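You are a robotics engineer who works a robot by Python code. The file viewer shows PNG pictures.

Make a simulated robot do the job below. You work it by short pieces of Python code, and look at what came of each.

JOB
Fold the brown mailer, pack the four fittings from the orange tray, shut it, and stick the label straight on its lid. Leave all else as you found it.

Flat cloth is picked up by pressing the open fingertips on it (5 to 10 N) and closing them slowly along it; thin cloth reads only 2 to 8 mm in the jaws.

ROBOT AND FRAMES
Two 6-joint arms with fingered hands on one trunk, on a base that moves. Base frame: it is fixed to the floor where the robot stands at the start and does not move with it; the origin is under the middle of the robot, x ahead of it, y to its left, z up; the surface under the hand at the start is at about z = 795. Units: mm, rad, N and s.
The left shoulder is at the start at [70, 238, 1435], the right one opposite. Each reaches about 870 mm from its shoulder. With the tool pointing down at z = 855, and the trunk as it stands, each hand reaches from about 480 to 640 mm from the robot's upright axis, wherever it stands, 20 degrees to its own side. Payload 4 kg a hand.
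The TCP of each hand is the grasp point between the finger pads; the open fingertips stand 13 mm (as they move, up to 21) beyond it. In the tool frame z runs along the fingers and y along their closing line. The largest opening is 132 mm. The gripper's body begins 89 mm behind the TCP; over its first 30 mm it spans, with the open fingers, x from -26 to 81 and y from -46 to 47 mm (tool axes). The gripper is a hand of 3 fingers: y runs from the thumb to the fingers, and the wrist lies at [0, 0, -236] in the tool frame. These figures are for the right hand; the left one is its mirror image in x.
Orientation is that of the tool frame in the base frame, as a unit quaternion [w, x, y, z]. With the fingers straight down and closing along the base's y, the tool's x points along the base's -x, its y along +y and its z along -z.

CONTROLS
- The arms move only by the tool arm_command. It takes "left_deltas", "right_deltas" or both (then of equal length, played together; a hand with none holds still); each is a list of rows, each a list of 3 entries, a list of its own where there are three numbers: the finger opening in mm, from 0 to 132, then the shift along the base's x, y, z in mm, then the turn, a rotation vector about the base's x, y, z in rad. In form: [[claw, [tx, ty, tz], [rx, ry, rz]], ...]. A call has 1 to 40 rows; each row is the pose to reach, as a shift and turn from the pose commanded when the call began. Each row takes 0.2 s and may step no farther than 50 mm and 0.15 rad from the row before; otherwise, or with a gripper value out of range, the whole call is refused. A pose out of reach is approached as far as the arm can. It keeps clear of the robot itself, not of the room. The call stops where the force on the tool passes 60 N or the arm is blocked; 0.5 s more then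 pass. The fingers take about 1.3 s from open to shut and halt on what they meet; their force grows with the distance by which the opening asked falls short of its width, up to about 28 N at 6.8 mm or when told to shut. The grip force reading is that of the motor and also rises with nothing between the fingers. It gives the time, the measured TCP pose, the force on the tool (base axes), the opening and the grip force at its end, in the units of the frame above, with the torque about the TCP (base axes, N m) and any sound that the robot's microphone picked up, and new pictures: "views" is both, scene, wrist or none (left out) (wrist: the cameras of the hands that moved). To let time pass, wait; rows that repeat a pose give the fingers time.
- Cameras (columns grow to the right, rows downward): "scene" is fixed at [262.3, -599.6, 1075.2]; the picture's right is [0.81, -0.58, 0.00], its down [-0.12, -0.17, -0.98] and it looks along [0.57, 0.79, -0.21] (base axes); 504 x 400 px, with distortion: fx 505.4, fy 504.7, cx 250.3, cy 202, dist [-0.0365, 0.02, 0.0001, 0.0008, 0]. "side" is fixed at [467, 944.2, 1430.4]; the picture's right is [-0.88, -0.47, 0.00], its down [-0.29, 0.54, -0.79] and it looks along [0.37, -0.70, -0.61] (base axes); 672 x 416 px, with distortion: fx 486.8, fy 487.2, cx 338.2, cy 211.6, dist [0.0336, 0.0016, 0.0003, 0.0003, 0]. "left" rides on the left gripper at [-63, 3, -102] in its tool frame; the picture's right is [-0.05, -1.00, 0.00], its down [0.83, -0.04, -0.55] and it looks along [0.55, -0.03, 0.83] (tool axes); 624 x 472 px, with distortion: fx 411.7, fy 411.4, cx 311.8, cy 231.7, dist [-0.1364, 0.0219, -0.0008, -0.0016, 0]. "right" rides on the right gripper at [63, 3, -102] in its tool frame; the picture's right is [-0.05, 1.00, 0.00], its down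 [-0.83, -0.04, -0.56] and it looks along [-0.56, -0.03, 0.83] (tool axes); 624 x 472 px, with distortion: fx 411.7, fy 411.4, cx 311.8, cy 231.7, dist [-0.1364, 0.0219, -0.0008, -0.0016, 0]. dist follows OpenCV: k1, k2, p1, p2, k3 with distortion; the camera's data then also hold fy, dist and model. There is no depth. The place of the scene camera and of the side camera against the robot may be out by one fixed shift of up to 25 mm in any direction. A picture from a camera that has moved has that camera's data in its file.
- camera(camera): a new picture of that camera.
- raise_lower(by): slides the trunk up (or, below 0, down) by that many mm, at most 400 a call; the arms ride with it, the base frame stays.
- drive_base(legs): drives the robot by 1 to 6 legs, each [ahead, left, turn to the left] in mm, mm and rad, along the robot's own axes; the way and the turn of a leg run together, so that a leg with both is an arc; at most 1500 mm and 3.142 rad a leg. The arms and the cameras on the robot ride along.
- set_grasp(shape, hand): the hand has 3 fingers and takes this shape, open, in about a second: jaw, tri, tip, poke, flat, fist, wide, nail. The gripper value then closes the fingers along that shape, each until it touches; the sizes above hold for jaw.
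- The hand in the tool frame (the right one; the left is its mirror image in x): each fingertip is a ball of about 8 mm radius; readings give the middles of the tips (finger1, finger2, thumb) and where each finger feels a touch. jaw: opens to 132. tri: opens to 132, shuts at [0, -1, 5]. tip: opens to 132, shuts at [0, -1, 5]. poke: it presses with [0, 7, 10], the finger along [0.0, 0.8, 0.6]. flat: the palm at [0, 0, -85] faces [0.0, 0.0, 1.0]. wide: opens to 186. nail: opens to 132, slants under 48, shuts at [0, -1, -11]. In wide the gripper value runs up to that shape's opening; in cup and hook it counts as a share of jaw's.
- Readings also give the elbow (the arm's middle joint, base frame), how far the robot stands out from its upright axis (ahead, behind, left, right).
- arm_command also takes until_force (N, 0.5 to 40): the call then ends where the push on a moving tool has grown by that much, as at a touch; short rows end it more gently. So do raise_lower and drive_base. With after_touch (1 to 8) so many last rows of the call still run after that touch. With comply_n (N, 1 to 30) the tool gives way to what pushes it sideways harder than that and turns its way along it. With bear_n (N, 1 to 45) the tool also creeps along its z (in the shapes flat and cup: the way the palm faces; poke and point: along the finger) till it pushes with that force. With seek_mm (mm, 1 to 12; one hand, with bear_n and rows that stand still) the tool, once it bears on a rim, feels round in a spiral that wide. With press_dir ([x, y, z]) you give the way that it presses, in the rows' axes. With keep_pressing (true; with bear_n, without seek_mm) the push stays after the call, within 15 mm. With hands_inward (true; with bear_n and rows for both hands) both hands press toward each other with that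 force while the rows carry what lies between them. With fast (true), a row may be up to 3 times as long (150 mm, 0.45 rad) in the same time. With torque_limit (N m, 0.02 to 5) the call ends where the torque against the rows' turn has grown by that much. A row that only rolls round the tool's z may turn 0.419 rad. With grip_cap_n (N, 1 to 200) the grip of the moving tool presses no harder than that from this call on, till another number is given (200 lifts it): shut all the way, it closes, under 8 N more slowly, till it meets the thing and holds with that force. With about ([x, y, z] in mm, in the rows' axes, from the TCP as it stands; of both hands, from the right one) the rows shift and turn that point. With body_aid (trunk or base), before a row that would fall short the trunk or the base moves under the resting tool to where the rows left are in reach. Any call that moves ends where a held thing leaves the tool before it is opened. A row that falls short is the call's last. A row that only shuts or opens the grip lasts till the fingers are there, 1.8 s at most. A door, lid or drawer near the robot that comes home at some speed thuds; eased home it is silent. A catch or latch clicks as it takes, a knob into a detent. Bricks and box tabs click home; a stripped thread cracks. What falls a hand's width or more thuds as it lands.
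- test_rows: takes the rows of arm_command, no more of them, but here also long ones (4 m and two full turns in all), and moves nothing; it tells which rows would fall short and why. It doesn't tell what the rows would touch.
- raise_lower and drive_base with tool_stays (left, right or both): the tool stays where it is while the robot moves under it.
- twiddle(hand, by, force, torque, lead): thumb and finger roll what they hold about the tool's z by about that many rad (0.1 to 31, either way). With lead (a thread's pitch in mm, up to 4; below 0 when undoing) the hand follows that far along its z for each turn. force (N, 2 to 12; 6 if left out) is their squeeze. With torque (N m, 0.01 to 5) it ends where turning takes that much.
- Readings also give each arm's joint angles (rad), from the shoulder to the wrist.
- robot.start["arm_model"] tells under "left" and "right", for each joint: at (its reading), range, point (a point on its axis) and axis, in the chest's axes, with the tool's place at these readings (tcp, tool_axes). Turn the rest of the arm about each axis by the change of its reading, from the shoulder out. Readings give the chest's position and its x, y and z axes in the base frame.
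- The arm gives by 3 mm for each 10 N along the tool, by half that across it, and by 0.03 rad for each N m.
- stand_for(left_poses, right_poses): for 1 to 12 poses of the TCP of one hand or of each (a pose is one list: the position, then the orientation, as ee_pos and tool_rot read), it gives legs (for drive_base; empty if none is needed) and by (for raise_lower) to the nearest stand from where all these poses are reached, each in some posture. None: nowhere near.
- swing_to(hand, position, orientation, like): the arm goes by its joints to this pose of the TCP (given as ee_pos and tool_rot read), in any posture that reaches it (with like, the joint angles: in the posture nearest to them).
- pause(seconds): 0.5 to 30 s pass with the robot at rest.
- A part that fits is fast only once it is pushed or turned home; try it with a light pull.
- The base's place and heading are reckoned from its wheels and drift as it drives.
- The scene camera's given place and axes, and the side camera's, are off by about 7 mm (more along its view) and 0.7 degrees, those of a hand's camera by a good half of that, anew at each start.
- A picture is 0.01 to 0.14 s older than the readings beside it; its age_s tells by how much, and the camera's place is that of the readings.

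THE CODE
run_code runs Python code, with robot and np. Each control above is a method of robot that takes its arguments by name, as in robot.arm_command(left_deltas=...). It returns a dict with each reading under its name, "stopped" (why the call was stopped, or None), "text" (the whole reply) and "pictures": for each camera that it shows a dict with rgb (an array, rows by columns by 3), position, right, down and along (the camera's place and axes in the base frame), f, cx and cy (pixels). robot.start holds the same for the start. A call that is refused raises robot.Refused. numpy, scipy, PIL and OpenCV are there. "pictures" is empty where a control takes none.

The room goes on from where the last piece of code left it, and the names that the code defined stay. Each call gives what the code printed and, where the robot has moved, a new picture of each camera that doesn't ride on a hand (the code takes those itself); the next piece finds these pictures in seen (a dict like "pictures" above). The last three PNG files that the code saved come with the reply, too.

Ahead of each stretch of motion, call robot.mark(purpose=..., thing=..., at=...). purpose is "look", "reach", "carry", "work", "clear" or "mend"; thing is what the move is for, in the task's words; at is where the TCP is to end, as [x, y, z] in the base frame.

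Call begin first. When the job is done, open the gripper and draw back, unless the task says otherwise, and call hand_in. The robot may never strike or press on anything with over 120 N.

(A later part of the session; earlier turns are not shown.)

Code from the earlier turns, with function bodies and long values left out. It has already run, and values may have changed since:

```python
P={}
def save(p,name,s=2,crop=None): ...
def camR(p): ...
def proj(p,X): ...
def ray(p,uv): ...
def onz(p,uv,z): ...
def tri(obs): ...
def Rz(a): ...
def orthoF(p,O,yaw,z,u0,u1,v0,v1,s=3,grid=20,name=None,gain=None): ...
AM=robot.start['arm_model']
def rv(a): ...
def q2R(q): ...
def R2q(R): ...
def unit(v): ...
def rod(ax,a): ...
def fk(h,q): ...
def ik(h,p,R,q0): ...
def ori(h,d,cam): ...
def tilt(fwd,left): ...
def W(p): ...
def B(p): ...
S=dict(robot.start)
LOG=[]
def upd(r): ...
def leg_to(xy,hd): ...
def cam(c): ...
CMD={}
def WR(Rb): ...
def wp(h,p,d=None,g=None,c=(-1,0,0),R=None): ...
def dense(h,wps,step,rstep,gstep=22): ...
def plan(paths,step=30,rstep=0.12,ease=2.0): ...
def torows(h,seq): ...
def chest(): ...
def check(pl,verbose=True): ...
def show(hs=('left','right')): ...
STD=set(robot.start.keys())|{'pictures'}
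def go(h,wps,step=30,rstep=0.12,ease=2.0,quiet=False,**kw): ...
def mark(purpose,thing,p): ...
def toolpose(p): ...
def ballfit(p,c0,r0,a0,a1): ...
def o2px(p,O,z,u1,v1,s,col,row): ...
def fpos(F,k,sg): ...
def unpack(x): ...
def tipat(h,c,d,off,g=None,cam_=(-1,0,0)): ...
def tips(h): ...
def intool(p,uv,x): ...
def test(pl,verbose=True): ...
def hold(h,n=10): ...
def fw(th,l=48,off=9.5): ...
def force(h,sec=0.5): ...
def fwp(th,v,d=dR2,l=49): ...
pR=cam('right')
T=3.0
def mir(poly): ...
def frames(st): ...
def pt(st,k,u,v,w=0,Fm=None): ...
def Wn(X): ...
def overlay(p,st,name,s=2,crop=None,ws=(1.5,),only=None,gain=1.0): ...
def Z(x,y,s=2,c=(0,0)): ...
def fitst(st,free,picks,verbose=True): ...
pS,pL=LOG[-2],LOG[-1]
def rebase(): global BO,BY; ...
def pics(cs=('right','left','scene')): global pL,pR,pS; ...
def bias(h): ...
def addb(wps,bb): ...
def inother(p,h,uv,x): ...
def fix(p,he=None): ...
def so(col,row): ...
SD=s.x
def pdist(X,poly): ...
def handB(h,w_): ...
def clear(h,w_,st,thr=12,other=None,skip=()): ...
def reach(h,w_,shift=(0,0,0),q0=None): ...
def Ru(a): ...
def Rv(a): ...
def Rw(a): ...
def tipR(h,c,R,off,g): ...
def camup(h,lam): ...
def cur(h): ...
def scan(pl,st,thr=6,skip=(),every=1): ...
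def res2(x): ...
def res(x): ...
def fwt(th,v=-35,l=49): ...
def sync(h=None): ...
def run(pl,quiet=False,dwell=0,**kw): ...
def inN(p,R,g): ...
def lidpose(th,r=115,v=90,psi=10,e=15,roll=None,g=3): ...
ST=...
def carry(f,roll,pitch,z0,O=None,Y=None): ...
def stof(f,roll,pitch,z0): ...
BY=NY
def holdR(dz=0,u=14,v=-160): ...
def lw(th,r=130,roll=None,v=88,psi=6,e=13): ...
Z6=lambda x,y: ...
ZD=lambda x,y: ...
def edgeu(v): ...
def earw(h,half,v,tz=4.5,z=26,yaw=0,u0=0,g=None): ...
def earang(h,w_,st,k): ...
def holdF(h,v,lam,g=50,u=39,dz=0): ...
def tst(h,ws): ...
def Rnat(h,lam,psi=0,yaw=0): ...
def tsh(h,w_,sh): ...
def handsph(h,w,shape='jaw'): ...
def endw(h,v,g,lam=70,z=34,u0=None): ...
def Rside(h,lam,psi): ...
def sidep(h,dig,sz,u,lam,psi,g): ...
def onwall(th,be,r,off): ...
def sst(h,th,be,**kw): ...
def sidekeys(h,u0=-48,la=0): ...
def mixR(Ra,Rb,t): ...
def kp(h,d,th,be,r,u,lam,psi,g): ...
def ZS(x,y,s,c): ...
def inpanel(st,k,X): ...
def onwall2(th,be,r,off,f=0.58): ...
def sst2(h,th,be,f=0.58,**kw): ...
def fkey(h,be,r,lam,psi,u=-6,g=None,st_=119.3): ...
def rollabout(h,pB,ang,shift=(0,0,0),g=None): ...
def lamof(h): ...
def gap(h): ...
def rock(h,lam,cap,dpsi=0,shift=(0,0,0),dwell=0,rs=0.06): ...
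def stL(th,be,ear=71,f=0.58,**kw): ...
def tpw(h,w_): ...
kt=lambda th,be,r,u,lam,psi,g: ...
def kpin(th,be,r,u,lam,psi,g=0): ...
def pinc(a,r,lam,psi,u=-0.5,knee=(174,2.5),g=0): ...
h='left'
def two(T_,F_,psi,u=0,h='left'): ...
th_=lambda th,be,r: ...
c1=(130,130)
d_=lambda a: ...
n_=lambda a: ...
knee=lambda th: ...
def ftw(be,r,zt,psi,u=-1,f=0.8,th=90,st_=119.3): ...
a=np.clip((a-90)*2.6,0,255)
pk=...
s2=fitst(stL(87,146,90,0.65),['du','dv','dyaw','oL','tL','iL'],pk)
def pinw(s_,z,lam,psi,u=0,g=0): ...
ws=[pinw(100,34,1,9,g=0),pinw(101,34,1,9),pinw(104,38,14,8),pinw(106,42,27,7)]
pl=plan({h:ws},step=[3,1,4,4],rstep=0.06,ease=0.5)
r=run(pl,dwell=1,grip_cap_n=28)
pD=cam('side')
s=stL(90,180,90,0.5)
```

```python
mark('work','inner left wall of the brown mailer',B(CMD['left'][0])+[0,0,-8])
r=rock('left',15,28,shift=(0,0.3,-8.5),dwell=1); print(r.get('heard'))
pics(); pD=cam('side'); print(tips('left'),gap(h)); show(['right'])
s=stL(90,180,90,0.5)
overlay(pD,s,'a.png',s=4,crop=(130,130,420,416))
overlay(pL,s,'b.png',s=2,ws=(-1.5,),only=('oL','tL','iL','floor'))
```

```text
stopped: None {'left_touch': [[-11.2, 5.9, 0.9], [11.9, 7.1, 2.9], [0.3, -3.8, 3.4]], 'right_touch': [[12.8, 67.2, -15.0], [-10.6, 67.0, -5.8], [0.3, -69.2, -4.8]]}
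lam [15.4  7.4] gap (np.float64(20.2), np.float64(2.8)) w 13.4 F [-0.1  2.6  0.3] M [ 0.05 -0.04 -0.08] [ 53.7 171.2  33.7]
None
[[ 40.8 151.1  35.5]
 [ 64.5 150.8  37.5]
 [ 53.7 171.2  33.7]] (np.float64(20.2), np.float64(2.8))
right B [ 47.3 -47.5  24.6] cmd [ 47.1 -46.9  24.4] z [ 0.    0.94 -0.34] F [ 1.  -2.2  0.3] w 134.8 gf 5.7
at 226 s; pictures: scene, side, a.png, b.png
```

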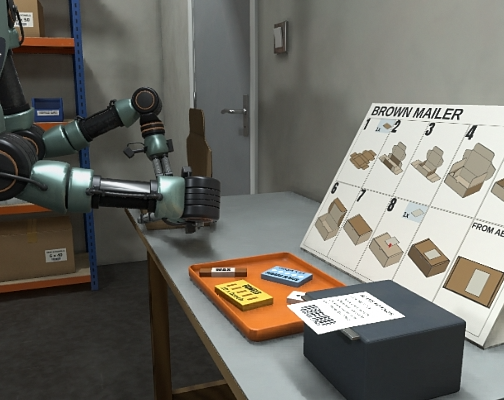

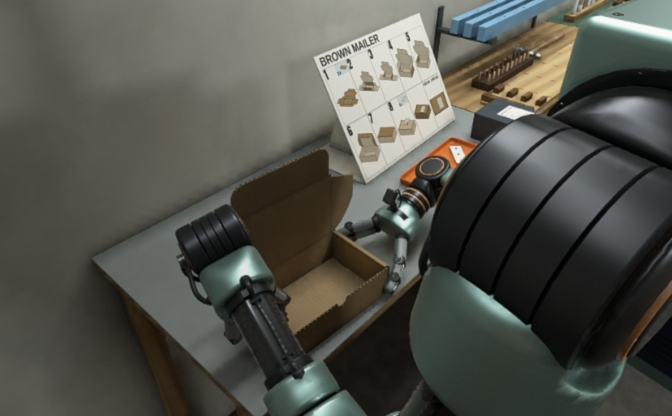

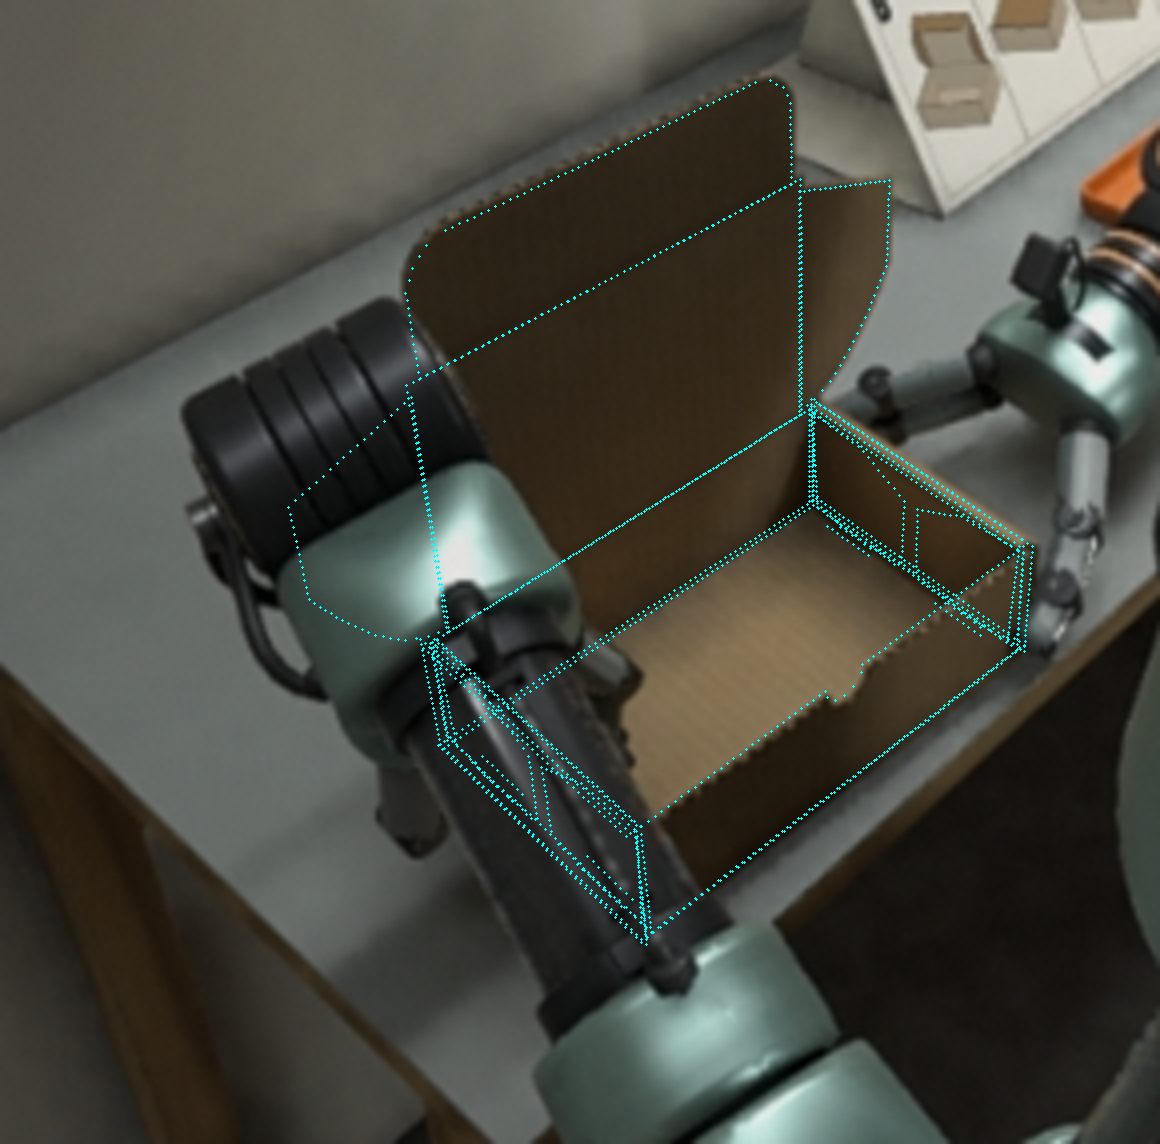

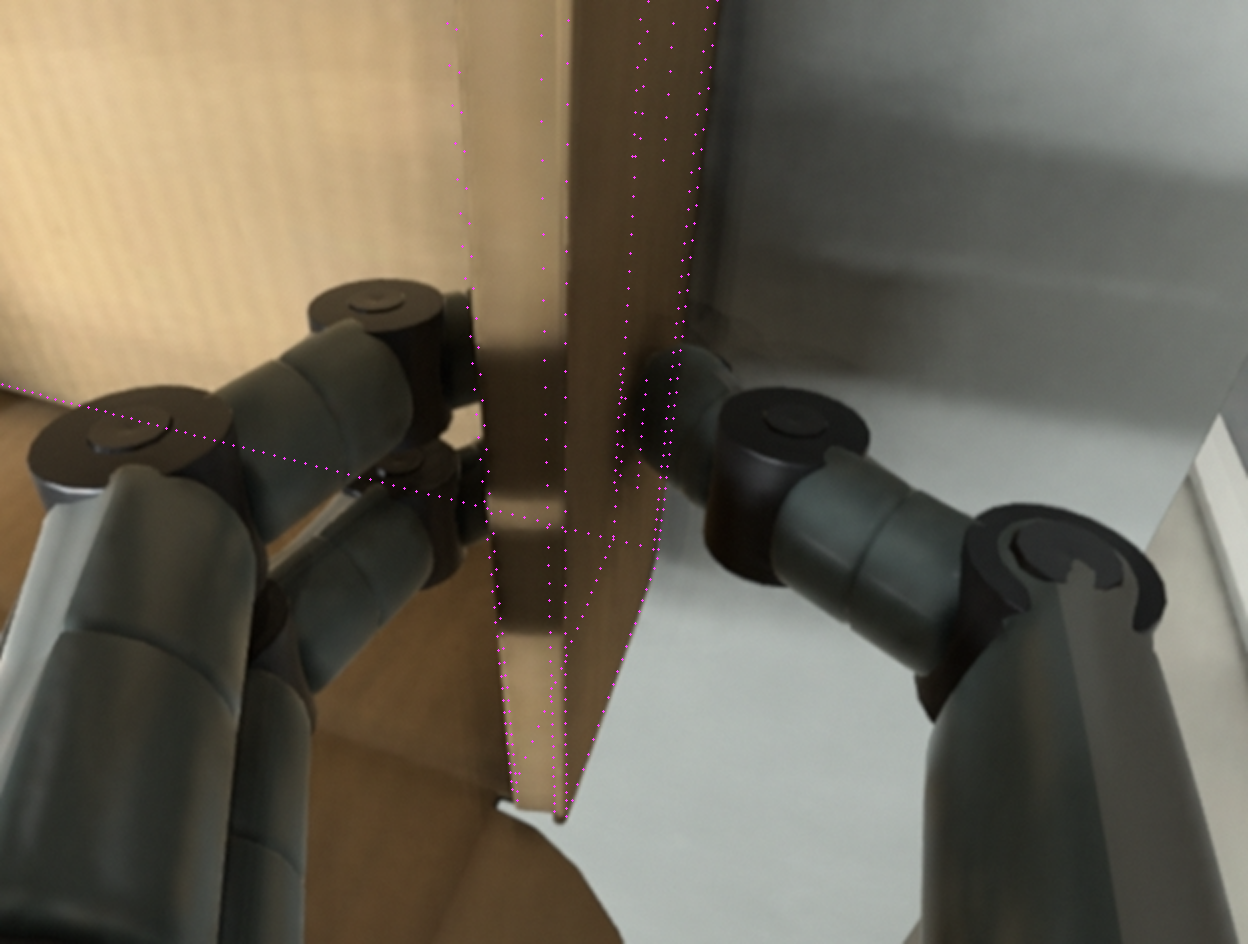

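```python
mark('work','inner left wall of the brown mailer',B(CMD['left'][0])+[0,0,-4])
r=rock('left',4,28,dpsi=1.5,shift=(0,-0.3,-3.0),dwell=1); print(r.get('heard'))
pics(); print(tips('left'),gap(h)); show()
overlay(pL,s,'b.png',s=2,ws=(-1.5,),only=('oL','tL','iL','floor'))
```

```text
stopped: None {'left_touch': [[-10.9, 5.5, 2.3], [11.5, 4.5, 2.3], [-0.3, -3.6, 1.6]], 'right_touch': [[13.2, 65.4, -15.4], [-11.4, 66.3, -6.1], [1.0, -70.1, -4.4]]}
lam [4.1 8.7] gap (np.float64(20.2), np.float64(1.0)) w 13.3 F [0.1 2.4 3.9] M [ 0.03 -0.   -0.12] [ 52.  171.7  34.2]
None
[[ 39.5 151.2  34.2]
 [ 63.7 151.7  36.1]
 [ 52.  171.7  34.2]] (np.float64(20.2), np.float64(1.0))
left B [ 51.5 162.   36.5] cmd [ 51.5 161.6  35.3] z [ 0.15 -0.07 -0.99] F [0.1 2.4 3.9] w 13.3 gf 27.7
right B [ 47.3 -48.   24.6] cmd [ 47.1 -47.4  24.5] z [ 0.    0.94 -0.34] F [ 1.3 -1.9  0.1] w 130.8 gf 4.2
at 227 s; pictures: scene, side, b.png
```

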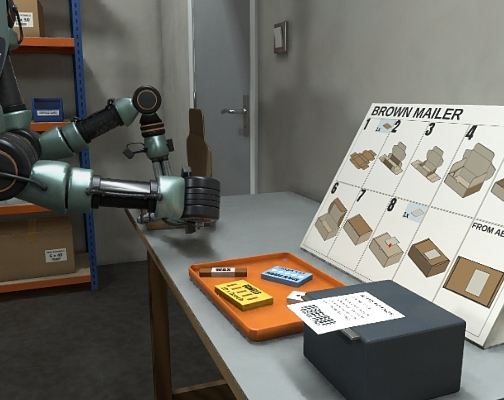

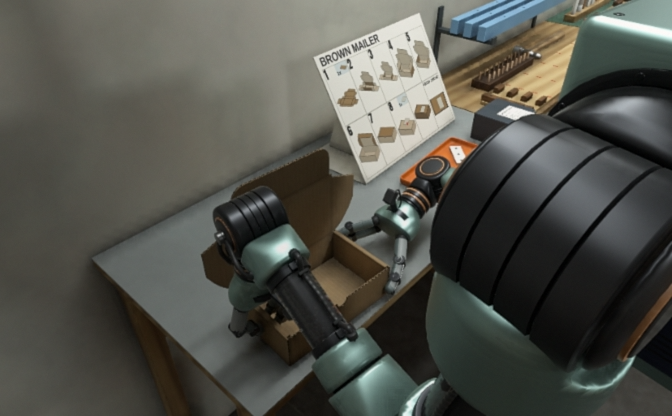

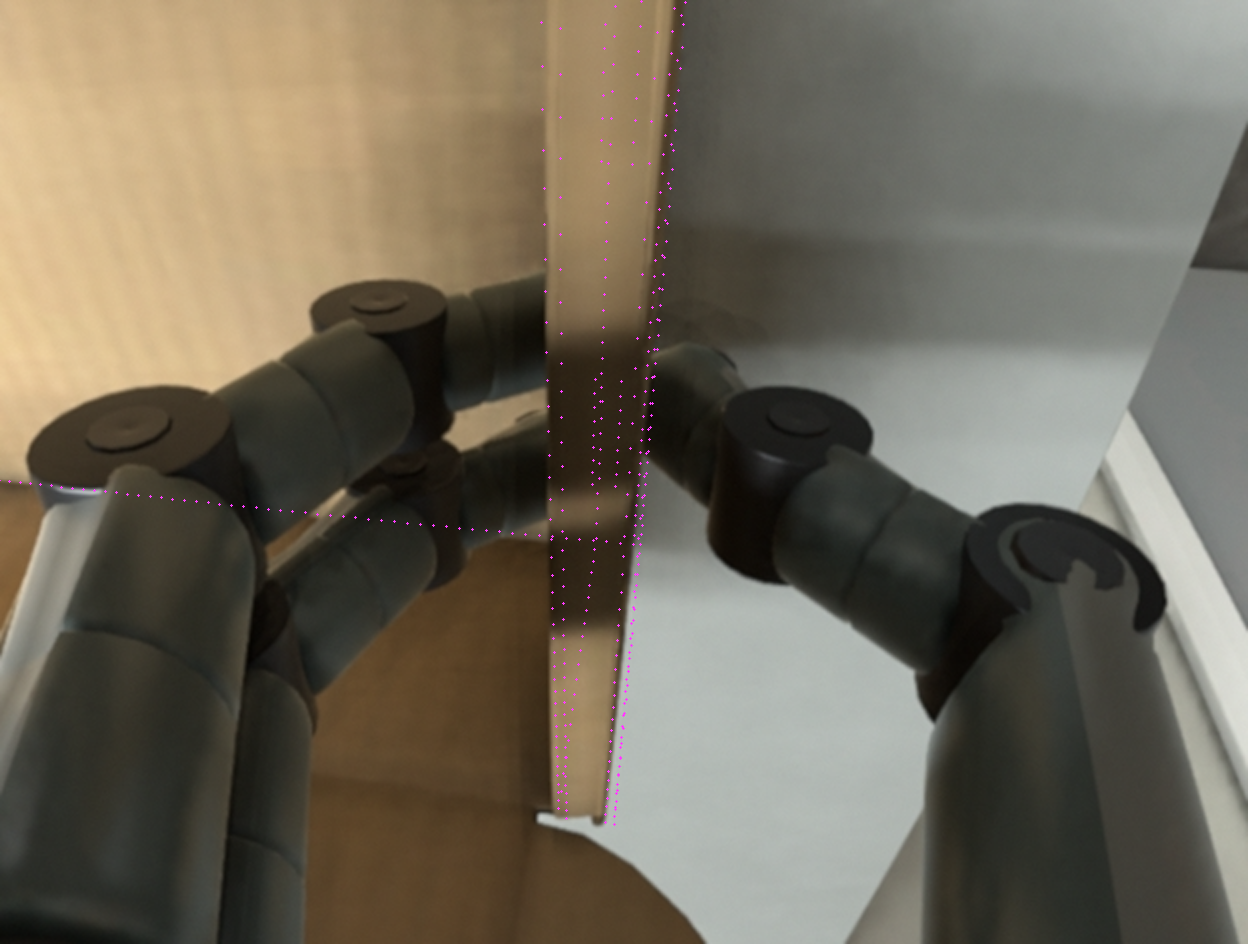

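```python
mark('work','inner left wall of the brown mailer',B(CMD['left'][0])+[0,0,-5])
r=upd(robot.arm_command(left_deltas=[[0,[0,0,0],[0,0,0]]]*4,bear_n=22,press_dir=[0,0,-1])); sync('left')
print({k:v for k,v in r.items() if k not in STD and 'joints allow' not in k},r['stopped']); show(); print(gap('left'),tips('left')); print(r.get('heard'))
pics(); overlay(pL,s,'b.png',s=2,ws=(-1.5,),only=('oL','tL','iL','floor'))
```

```text
{'left_mean force': [-0.54, 2.35, 14.93], 'left_touch': [[-10.8, 5.7, 0.5], [12.1, 6.0, 2.8], [0.4, -3.4, 2.7]], 'right_mean force': [0.38, -1.62, 0.3], 'right_touch': [[13.6, 66.6, -15.3], [-11.3, 67.5, -5.7], [0.9, -70.0, -5.1]], 'heard': 'click, click'} None
left B [ 52.8 162.   34. ] cmd [ 53.6 161.1  27.3] z [ 0.16 -0.08 -0.98] F [-1.9  3.7 22.5] w 14.9 gf 28.1
right B [ 46.3 -47.8  24.1] cmd [ 47.1 -47.4  24.5] z [ 0.    0.94 -0.34] F [ 1.1 -2.3 -0.9] w 134.5 gf 6.1
(np.float64(20.3), np.float64(0.4)) [[ 40.9 151.1  31.6]
 [ 64.9 151.1  33.7]
 [ 52.7 171.4  32.3]]
click, click
at 228 s; pictures: scene, side, b.png
```

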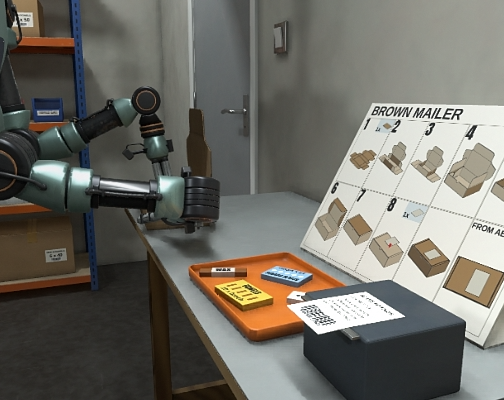

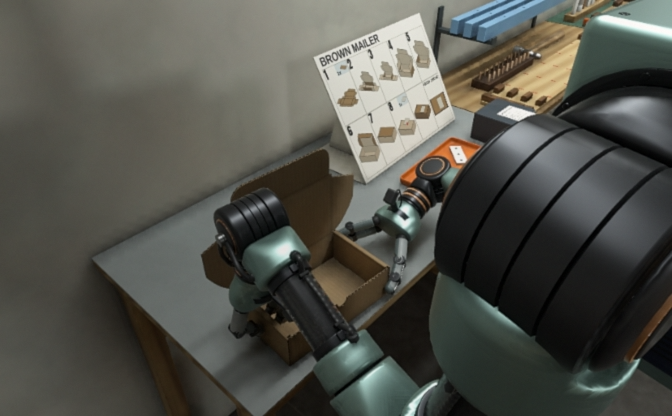

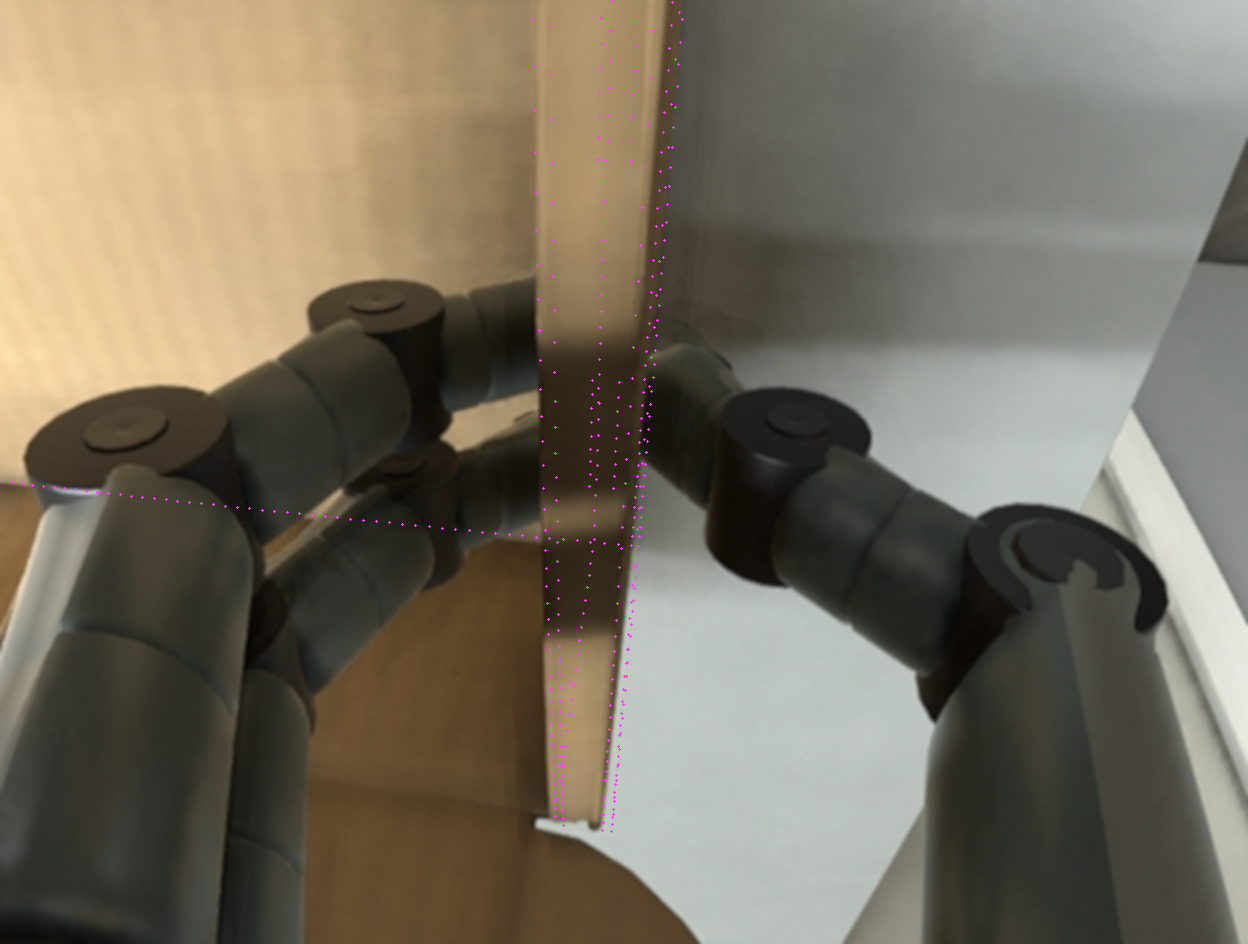

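```python
pD=cam('side')
save(pS,'a.png',6,crop=(180,240,370,350))
save(P['side'],'b.png',9,crop=(390,120,500,210))
print(list(P.keys()),len(LOG)); print(SD)
print({k:S[k] for k in S if 'stand' in k or 'robot' in k or 'chest' in k})
```

```text
['scene', 'side', 'left', 'right'] 240
[ 2.36125324e+00 -1.11344872e+01  2.41649711e+00  2.79905173e-03
 -1.84722942e-03 -4.02816008e-03]
{'robot x, y, heading': [302.7, 527.1, -0.391], 'stands out': [557.0, 241.0, 293.0, 296.0], 'chest position': [301.4, 526.1, 1272.6], 'chest axes': [[0.9241, -0.3823, -0.0002], [0.3823, 0.9241, 0.0007], [-0.0001, -0.0007, 1.0]]}
at 228 s; pictures: a.png, b.png
```

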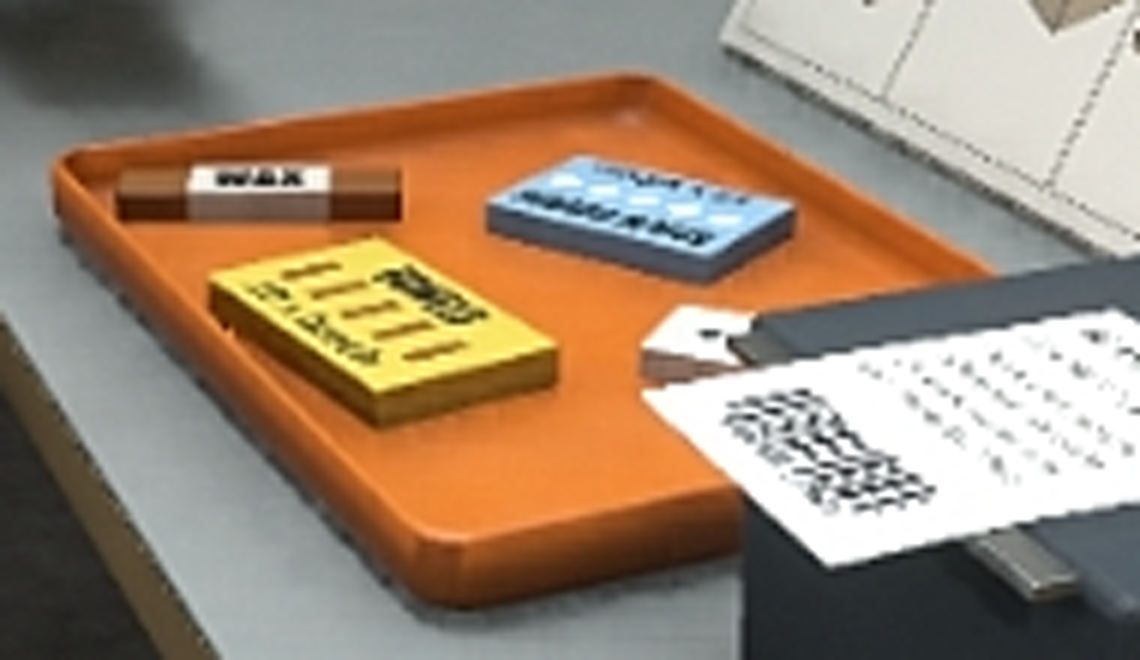

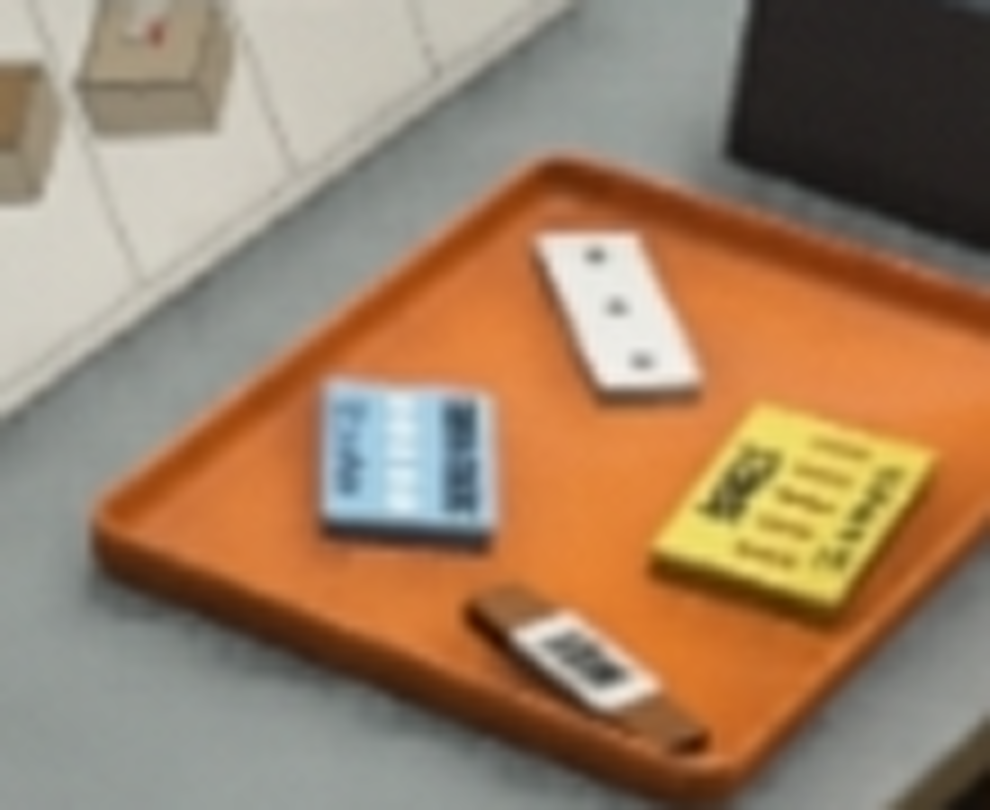

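```python
qS=fix(pS); pD0=dict(P['side']); pD0['name']='side'; qD=fix(pD0)
a=lambda x,y:ZS(x,y,6,(180,240)); b=lambda x,y:ZS(x,y,9,(390,120))
pairs={'dow':[(a(210,277),b(832,606)),(a(378,237),b(652,556)),(a(558,344),b(760,402)),(a(379,397),b(937,451))],
'blue':[(a(487,204),b(492,535)),(a(580,155),b(320,517)),(a(795,202),b(322,379)),(a(712,256),b(495,393))],
'plate':[(a(641,349),b(703,384)),(a(686,305),b(598,389))],
'wax':[(a(117,195),b(708,732)),(a(401,195),b(520,585)),(a(400,167),b(468,596)),(a(120,170),b(668,745))],
'tray':[(a(58,158),b(735,770)),(a(635,72),b(98,520))]}
for k,v in pairs.items():
    for s_,d2 in v:
        X,e=tri([(qS,s_),(qD,d2)]); print(k,X.round(1),B(X).round(1),np.round(e,1))
for nm_,pts in {'dow':[(379,397),(379,427),(558,344),(558,383)],'blue':[(712,256),(712,284)],'wax':[(401,195),(401,220)],'plate':[(641,349),(641,375)]}.items():
    for i in range(0,len(pts),2):
        X=onz(qS,a(*pts[i]),809); d=ray(qS,a(*pts[i+1])); t=np.linalg.norm((X-qS['position'])[:2])/np.linalg.norm(d[:2]); print(nm_,'h',(809-(qS['position']+t*d)[2]).round(1))
for k,pts in {'plate':[(532,233),(640,231),(703,384),(598,389)],'tray':[(98,520),(555,152),(735,770)]}.items():
    print(k,[B(onz(qD,b(*p_),809)).round(0) for p_ in pts])
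```

```text
dow [606.4 -15.7 808.3] [  23.9 -439.5   13.1] [0.6 0.6]
dow [652.8 -17.4 808.3] [  68.9 -427.9   13.1] [1.1 1.1]
dow [647.1 -98.4 809.8] [  86.5 -507.1   14.6] [0. 0.]
dow [599.9 -97.2 808.8] [  40.9 -519.5   13.6] [0.1 0.1]
blue [691.8 -10.  806.7] [ 104.1 -409.6   11.5] [0.6 0.6]
blue [732.9   4.1 807.8] [ 139.5 -384.4   12.6] [0.4 0.4]
blue [754.3 -57.5 808.7] [ 177.5 -437.4   13.5] [0.3 0.3]
blue [711.9 -74.1 808.1] [ 141.7 -465.3   12.9] [0.6 0.6]
plate [ 664.3 -105.9  806.8] [ 105.1 -509.5   11.6] [0.4 0.4]
plate [689.  -91.6 806.5] [ 124.7 -488.7   11.3] [0.8 0.8]
wax [618.6  49.8 807.4] [  16.9 -373.2   12.2] [0.1 0.1]
wax [678.3   8.7 806.7] [  85.9 -395.6   11.5] [0.5 0.5]
wax [687.6  22.4 808.6] [  90.8 -379.9   13.4] [0.3 0.3]
wax [625.6  61.3 809.1] [  20.3 -360.2   13.9] [0.6 0.6]
tray [609.5  67.6 812.9] [   3.  -358.8   17.7] [2.2 2.2]
tray [780.3  39.5 813.1] [ 174.8 -337.    17.9] [0.3 0.3]
dow h 6.9
dow h 9.3
blue h 7.1
wax h 6.7
plate h 6.2
plate [array([ 182., -542.,   14.]), array([ 160., -564.,   14.]), array([ 103., -506.,   14.]), array([ 122., -484.,   14.])]
tray [array([ 178., -342.,   14.]), array([ 204., -586.,   14.]), array([   3., -362.,   14.])]
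at 228 s; pictures: none, as the robot has not moved
```

```python
OBJ={'dow':dict(c=(55,-473.5),a=-78,L=81,W=47,top=13.5),'blue':dict(c=(140.7,-424.2),a=-55,L=66,W=45,top=12.5),'plate':dict(c=(144,-526),a=-45,L=81,W=29,top=11.5),'wax':dict(c=(53.5,-377),a=-17,L=73,W=15,top=12.5)}
TRAY=[(0,-357),(178,-335),(208,-589),(30,-611)]
def Rdown(yaw,psi=0,lam=0,h='right'):
    R0=ori(h,(0,0,-1),(-1,0,0)); return Rw(yaw)@Ru(lam)@Rv(-psi)@R0
def standq(h,w_,base,q0=None,dz=0):
    "IK with the base at (u,v,heading deg) in B"
    c,Rc=chest(); x,y,hd=S['robot x, y, heading']; Rr=Rz(BY+np.radians(base[2])-hd); o=W((base[0],base[1],0))
    c2=np.r_[o[:2]+(Rr@(c-[x,y,c[2]]))[:2],c[2]+dz]; Rc2=Rr@Rc; p,R,g=w_
    q,e,m=ik(h,Rc2.T@(p-c2),Rc2.T@R,S[h+'_joint angles'] if q0 is None else q0); return q.round(2).tolist(),round(e),round(float(m),2)
def standt(h,w_,base,dz=0):
    "the robot's own test, for the pose as it would lie from that stand"
    x,y,hd=S['robot x, y, heading']; Rr=Rz(hd-BY-np.radians(base[2])); o=W((base[0],base[1],0)); p,R,g=w_
    p2=Rr@(p-[o[0],o[1],0])+[x,y,-dz]; t=tst(h,[(p2,Rr@R,g)])
    return 'ok' if t=='ok' else 'BODY' if 'meet' in t else 'JNT' if 'joint' in t else 'FAR'
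print(np.round(AM['right']['range'],2).tolist()); print(B(np.r_[S['robot x, y, heading'][:2],0]),S['right_joint angles'])
for base in [(-422,-6,-5.8),(-422,-6,4),(-422,-6,8),(-405,10,4)]:
    print('base',base)
    for k,o in OBJ.items():
        w_=wp('right',(*o['c'],17),g=o['W']+14,R=Rdown(o['a'])); print('  ',k,standq('right',w_,base,[0,0.3,0,1.5,0,-1.3,0]),standt('right',w_,base))
    for v,z in((-170+33,17),(-170-28,17),(-170+33,95)):
        w_=wp('right',(60,v,z),g=40,R=Rdown(-2,4,3)); print('   box',v,standq('right',w_,base,[0,0.3,0,1.5,0,-1.3,0]),standt('right',w_,base))
```

```text
[[-1.15, 2.97], [-0.4, 2.57], [0.0, 0.0], [0.03, 2.51], [-2.86, 2.86], [-2.01, 2.01], [-3.0, 3.0]]
[-422.09995813   -5.9792731  -795.2       ] [0.274, -0.051, 0.0, 1.166, 1.166, -1.602, -0.154]
base (-422, -6, -5.8)
   dow ([0.41, 0.43, 0.0, 1.33, 0.4, -1.76, -0.41], 0, 0.25) ok
   blue ([0.69, 0.23, 0.0, 0.95, 0.17, -1.65, -0.84], 0, 0.35) ok
   plate ([0.94, 0.36, 0.0, 0.46, 0.21, -1.43, -1.22], 0, 0.42) ok
   wax ([0.34, 0.22, 0.0, 1.51, 0.21, -1.85, -1.39], 0, 0.15) ok
   box -137 ([0.25, -0.4, 0.0, 1.57, -0.32, -1.77, -1.62], 6, 0.0) BODY
   box -198 ([0.25, -0.26, 0.0, 1.62, -0.2, -1.81, -1.63], 0, 0.14) BODY
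   box -137 ([0.35, -0.4, 0.0, 1.69, -0.29, -2.0, -1.64], 18, 0.0) JNT
base (-422, -6, 4)
   dow ([0.14, 0.75, 0.0, 1.48, 0.75, -1.65, -0.2], 0, 0.36) ok
   blue ([0.48, 0.48, 0.0, 1.19, 0.43, -1.7, -0.72], 0, 0.3) ok
   plate ([0.62, 0.61, 0.0, 0.85, 0.49, -1.57, -1.11], 0, 0.44) ok
   wax ([0.14, 0.53, 0.0, 1.67, 0.54, -1.8, -1.16], 0, 0.21) ok
   box -137 ([0.16, -0.23, 0.0, 1.75, -0.19, -1.84, -1.49], 0, 0.17) BODY
   box -198 ([0.15, -0.02, 0.0, 1.79, 0.03, -1.87, -1.45], 0, 0.14) ok
   box -137 ([0.22, -0.3, 0.0, 1.91, -0.3, -2.01, -1.56], 10, 0.0) JNT
base (-422, -6, 8)
   dow ([-0.01, 0.92, 0.0, 1.53, 0.92, -1.54, -0.1], 0, 0.47) ok
   blue ([0.37, 0.6, 0.0, 1.26, 0.56, -1.69, -0.65], 0, 0.32) ok
   plate ([0.49, 0.73, 0.0, 0.94, 0.62, -1.56, -1.05], 0, 0.44) ok
   wax ([0.03, 0.69, 0.0, 1.72, 0.69, -1.72, -1.04], 0, 0.29) ok
   box -137 ([0.13, -0.13, 0.0, 1.82, -0.09, -1.86, -1.42], 0, 0.14) ok
   box -198 ([0.1, 0.1, 0.0, 1.85, 0.14, -1.87, -1.35], 0, 0.14) ok
   box -137 ([0.16, -0.2, 0.0, 1.99, -0.2, -2.01, -1.47], 17, 0.0) JNT
base (-405, 10, 4)
   dow ([0.07, 0.83, 0.0, 1.51, 0.83, -1.6, -0.19], 0, 0.41) ok
   blue ([0.42, 0.54, 0.0, 1.24, 0.49, -1.7, -0.71], 0, 0.3) ok
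   plate ([0.56, 0.66, 0.0, 0.9, 0.55, -1.57, -1.11], 0, 0.44) ok
   wax ([0.07, 0.62, 0.0, 1.71, 0.62, -1.76, -1.13], 0, 0.25) ok
   box -137 ([0.11, -0.19, 0.0, 1.83, -0.15, -1.86, -1.5], 0, 0.15) BODY
   box -198 ([0.1, 0.04, 0.0, 1.85, 0.08, -1.88, -1.44], 0, 0.13) ok
   box -137 ([0.15, -0.28, 0.0, 2.0, -0.29, -2.01, -1.58], 14, 0.0) JNT
at 228 s; pictures: scene, side
```

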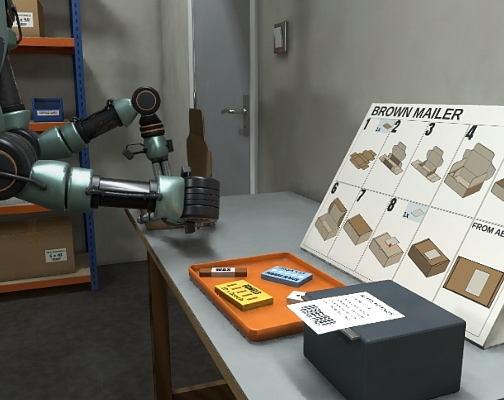

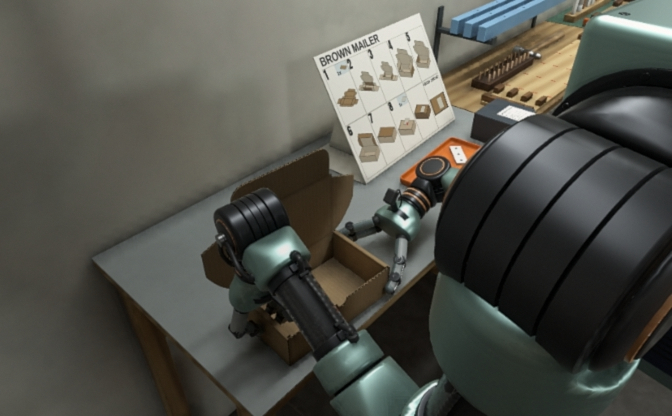

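```python
ST.update(oL=90,tL=90,iL=90,eFL=90,eBL=90,du=49.8,dv=53.8,dyaw=-1.7,F=90,Bk=90.5)
def opoly(o):
    R=Rw(o['a'])[:2,:2]; return [np.array(o['c'])+R@[sx*o['L']/2,sy*o['W']/2] for sx,sy in((1,1),(-1,1),(-1,-1),(1,-1))]
def clearT(h,w_,thr=8,objs=None):
    X,r,nm=handB(h,w_); out={}
    def pl_(poly,top): 
        d=pdist(np.c_[X[:,:2],np.maximum(X[:,2]-top,0)+T/2],poly)-r; i=d.argmin(); return round(d[i]),nm[i]
    c=np.mean(TRAY,0); inn=[p+7*unit(np.r_[c-p,0])[:2]*1.41 for p in np.array(TRAY,float)]
    rim=min(pl_([TRAY[i],TRAY[(i+1)%4],inn[(i+1)%4],inn[i]],18) for i in range(4))
    for k,v in [('rim',rim),('trayfloor',pl_(TRAY,4.5))]+[(k,pl_(opoly(o),o['top'])) for k,o in (OBJ if objs is None else objs).items()]:
        if v[0]<thr: out[k]=v
    return out
def scanT(pl,thr=8):
    for h,seq in pl.items():
        worst={}
        for i,w_ in enumerate(seq):
            for k,v in clearT(h,w_,thr).items():
                if k not in worst or v[0]<worst[k][0]: worst[k]=v+(i,)
        print(h,'tray:',worst)
def join(**kw):
    "kw: hand=(sequence, rows of delay); pads with rest"
    n=max(len(s)+d for s,d in kw.values())
    return {h:[tuple(CMD[h])]*d+list(s)+[s[-1]]*(n-d-len(s)) for h,(s,d) in kw.items()}
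def planfrom(h,start,wps,**kw):
    old=CMD[h]; CMD[h]=list(start)
    try: return plan({h:wps},**kw)[h]
    finally: CMD[h]=old
pl_L=plan({'left':[pinw(107,34,4,9,g=34),pinw(108,82,8,14,g=36),pinw(135,105,22,20,-12,g=36)]},step=[6,22,25],ease=1)['left']
pR0,RR0,_=CMD['right']; sh=Rz(BY)@np.array([10,-185-53.8,0])
wD=(pR0+sh+[0,0,1.5],RR0,133)
pl_R=plan({'right':[(pR0+sh*0.2+[0,0,1.5],RR0,133),wD]},step=26,ease=2.5)['right']
pl=join(left=(pl_L,0),right=(pl_R,5)); check(pl); print(len(pl_L),len(pl_R),[B(w_[0]).round().tolist() for w_ in pl_L])
scan({'left':pl_L},ST,6); scanT({'right':pl_R},12); print(test(pl))
```

```text
left rows 17 min margin 0.10 at 4, err 0.0, max dq 0.27 q [-0.1   0.57  0.    2.2   0.81 -1.51 -1.04]
right rows 17 min margin 0.20 at 16, err 0.0, max dq 0.11 q [ 0.6   0.36  0.    0.55  1.39 -1.81 -0.51]
8 12 [[53.0, 161.0, 28.0], [52.0, 161.0, 34.0], [52.0, 161.0, 44.0], [52.0, 162.0, 66.0], [52.0, 162.0, 86.0], [49.0, 169.0, 97.0], [44.0, 182.0, 106.0], [40.0, 191.0, 109.0]]
left clear: {'eBL': (1, 'f2_0tip', 0), 'eFL': (1, 'f1_0tip', 0), 'oL': (0, 'th_0tip', 0), 'iL': (-2, 'f2_0tip', 0)}
right tray: {'rim': (2, 'block', 7), 'wax': (6, 'block', 8)}
True
at 228 s; pictures: scene, side
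```

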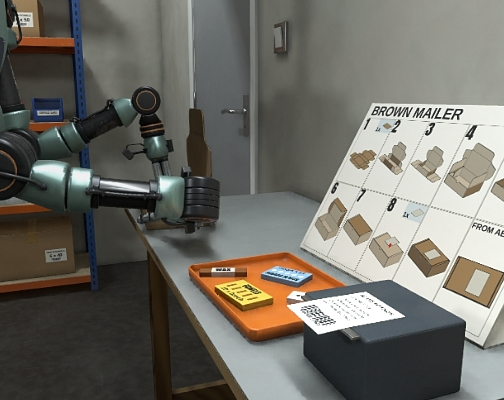

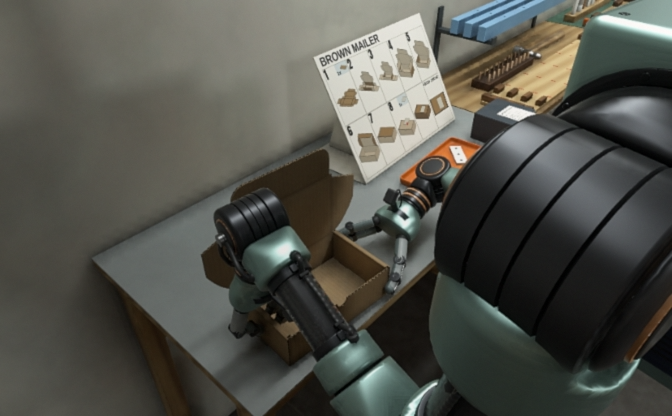

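```python
Rp=Rz(BY)@Ru(-9)@Rz(BY).T
print((Rz(BY).T@Rp@RR0[:,2]).round(2))
pl_R=plan({'right':[(pR0+sh*0.3+[0,0,1.5],Rp@RR0,133),(pR0+sh+[0,0,1.5],Rp@RR0,133)]},step=26,ease=2.5)['right']
pl=join(left=(pl_L,0),right=(pl_R,5)); check(pl); scanT({'right':pl_R},22)
assert (Rz(BY).T@Rp@RR0[:,2])[2]<-0.4
mark('carry','brown mailer',B(pl_R[-1][0]))
r=run(pl); print(r.get('heard'))
pics(); pD=cam('side'); s=dict(ST); s.update(du=59.8,dv=-185)
overlay(pS,s,'a.png',s=4,crop=(130,70,380,300)); overlay(pR,s,'b.png',s=2); overlay(pL,s,'c.png',s=2)
```

```text
[ 0.    0.88 -0.48]
left rows 17 min margin 0.10 at 4, err 0.0, max dq 0.27 q [-0.1   0.57  0.    2.2   0.81 -1.51 -1.04]
right rows 17 min margin 0.24 at 16, err 0.0, max dq 0.08 q [ 0.48  0.36  0.    0.86  1.33 -1.77 -0.33]
right tray: {'rim': (10, 'f2_2', 11)}
stopped: None {'right_touch': [[14.4, 67.0, -14.6], [-10.6, 66.5, -0.8], [0.5, -68.6, -3.6]]}
t 233.0
left B [ 39.5 191.2 105.2] cmd [ 40.4 190.6 108.7] z [ 0.32 -0.36 -0.88] F [-0.2 -0.5  0.3] w 35.3 gf 0.1
right B [  55.5 -288.4   25.7] cmd [  57.1 -286.2   26. ] z [-0.    0.88 -0.48] F [-0.6  0.3 -0.8] w 134.3 gf 3.1
None
at 233 s; pictures: scene, side, a.png, b.png, c.png
```

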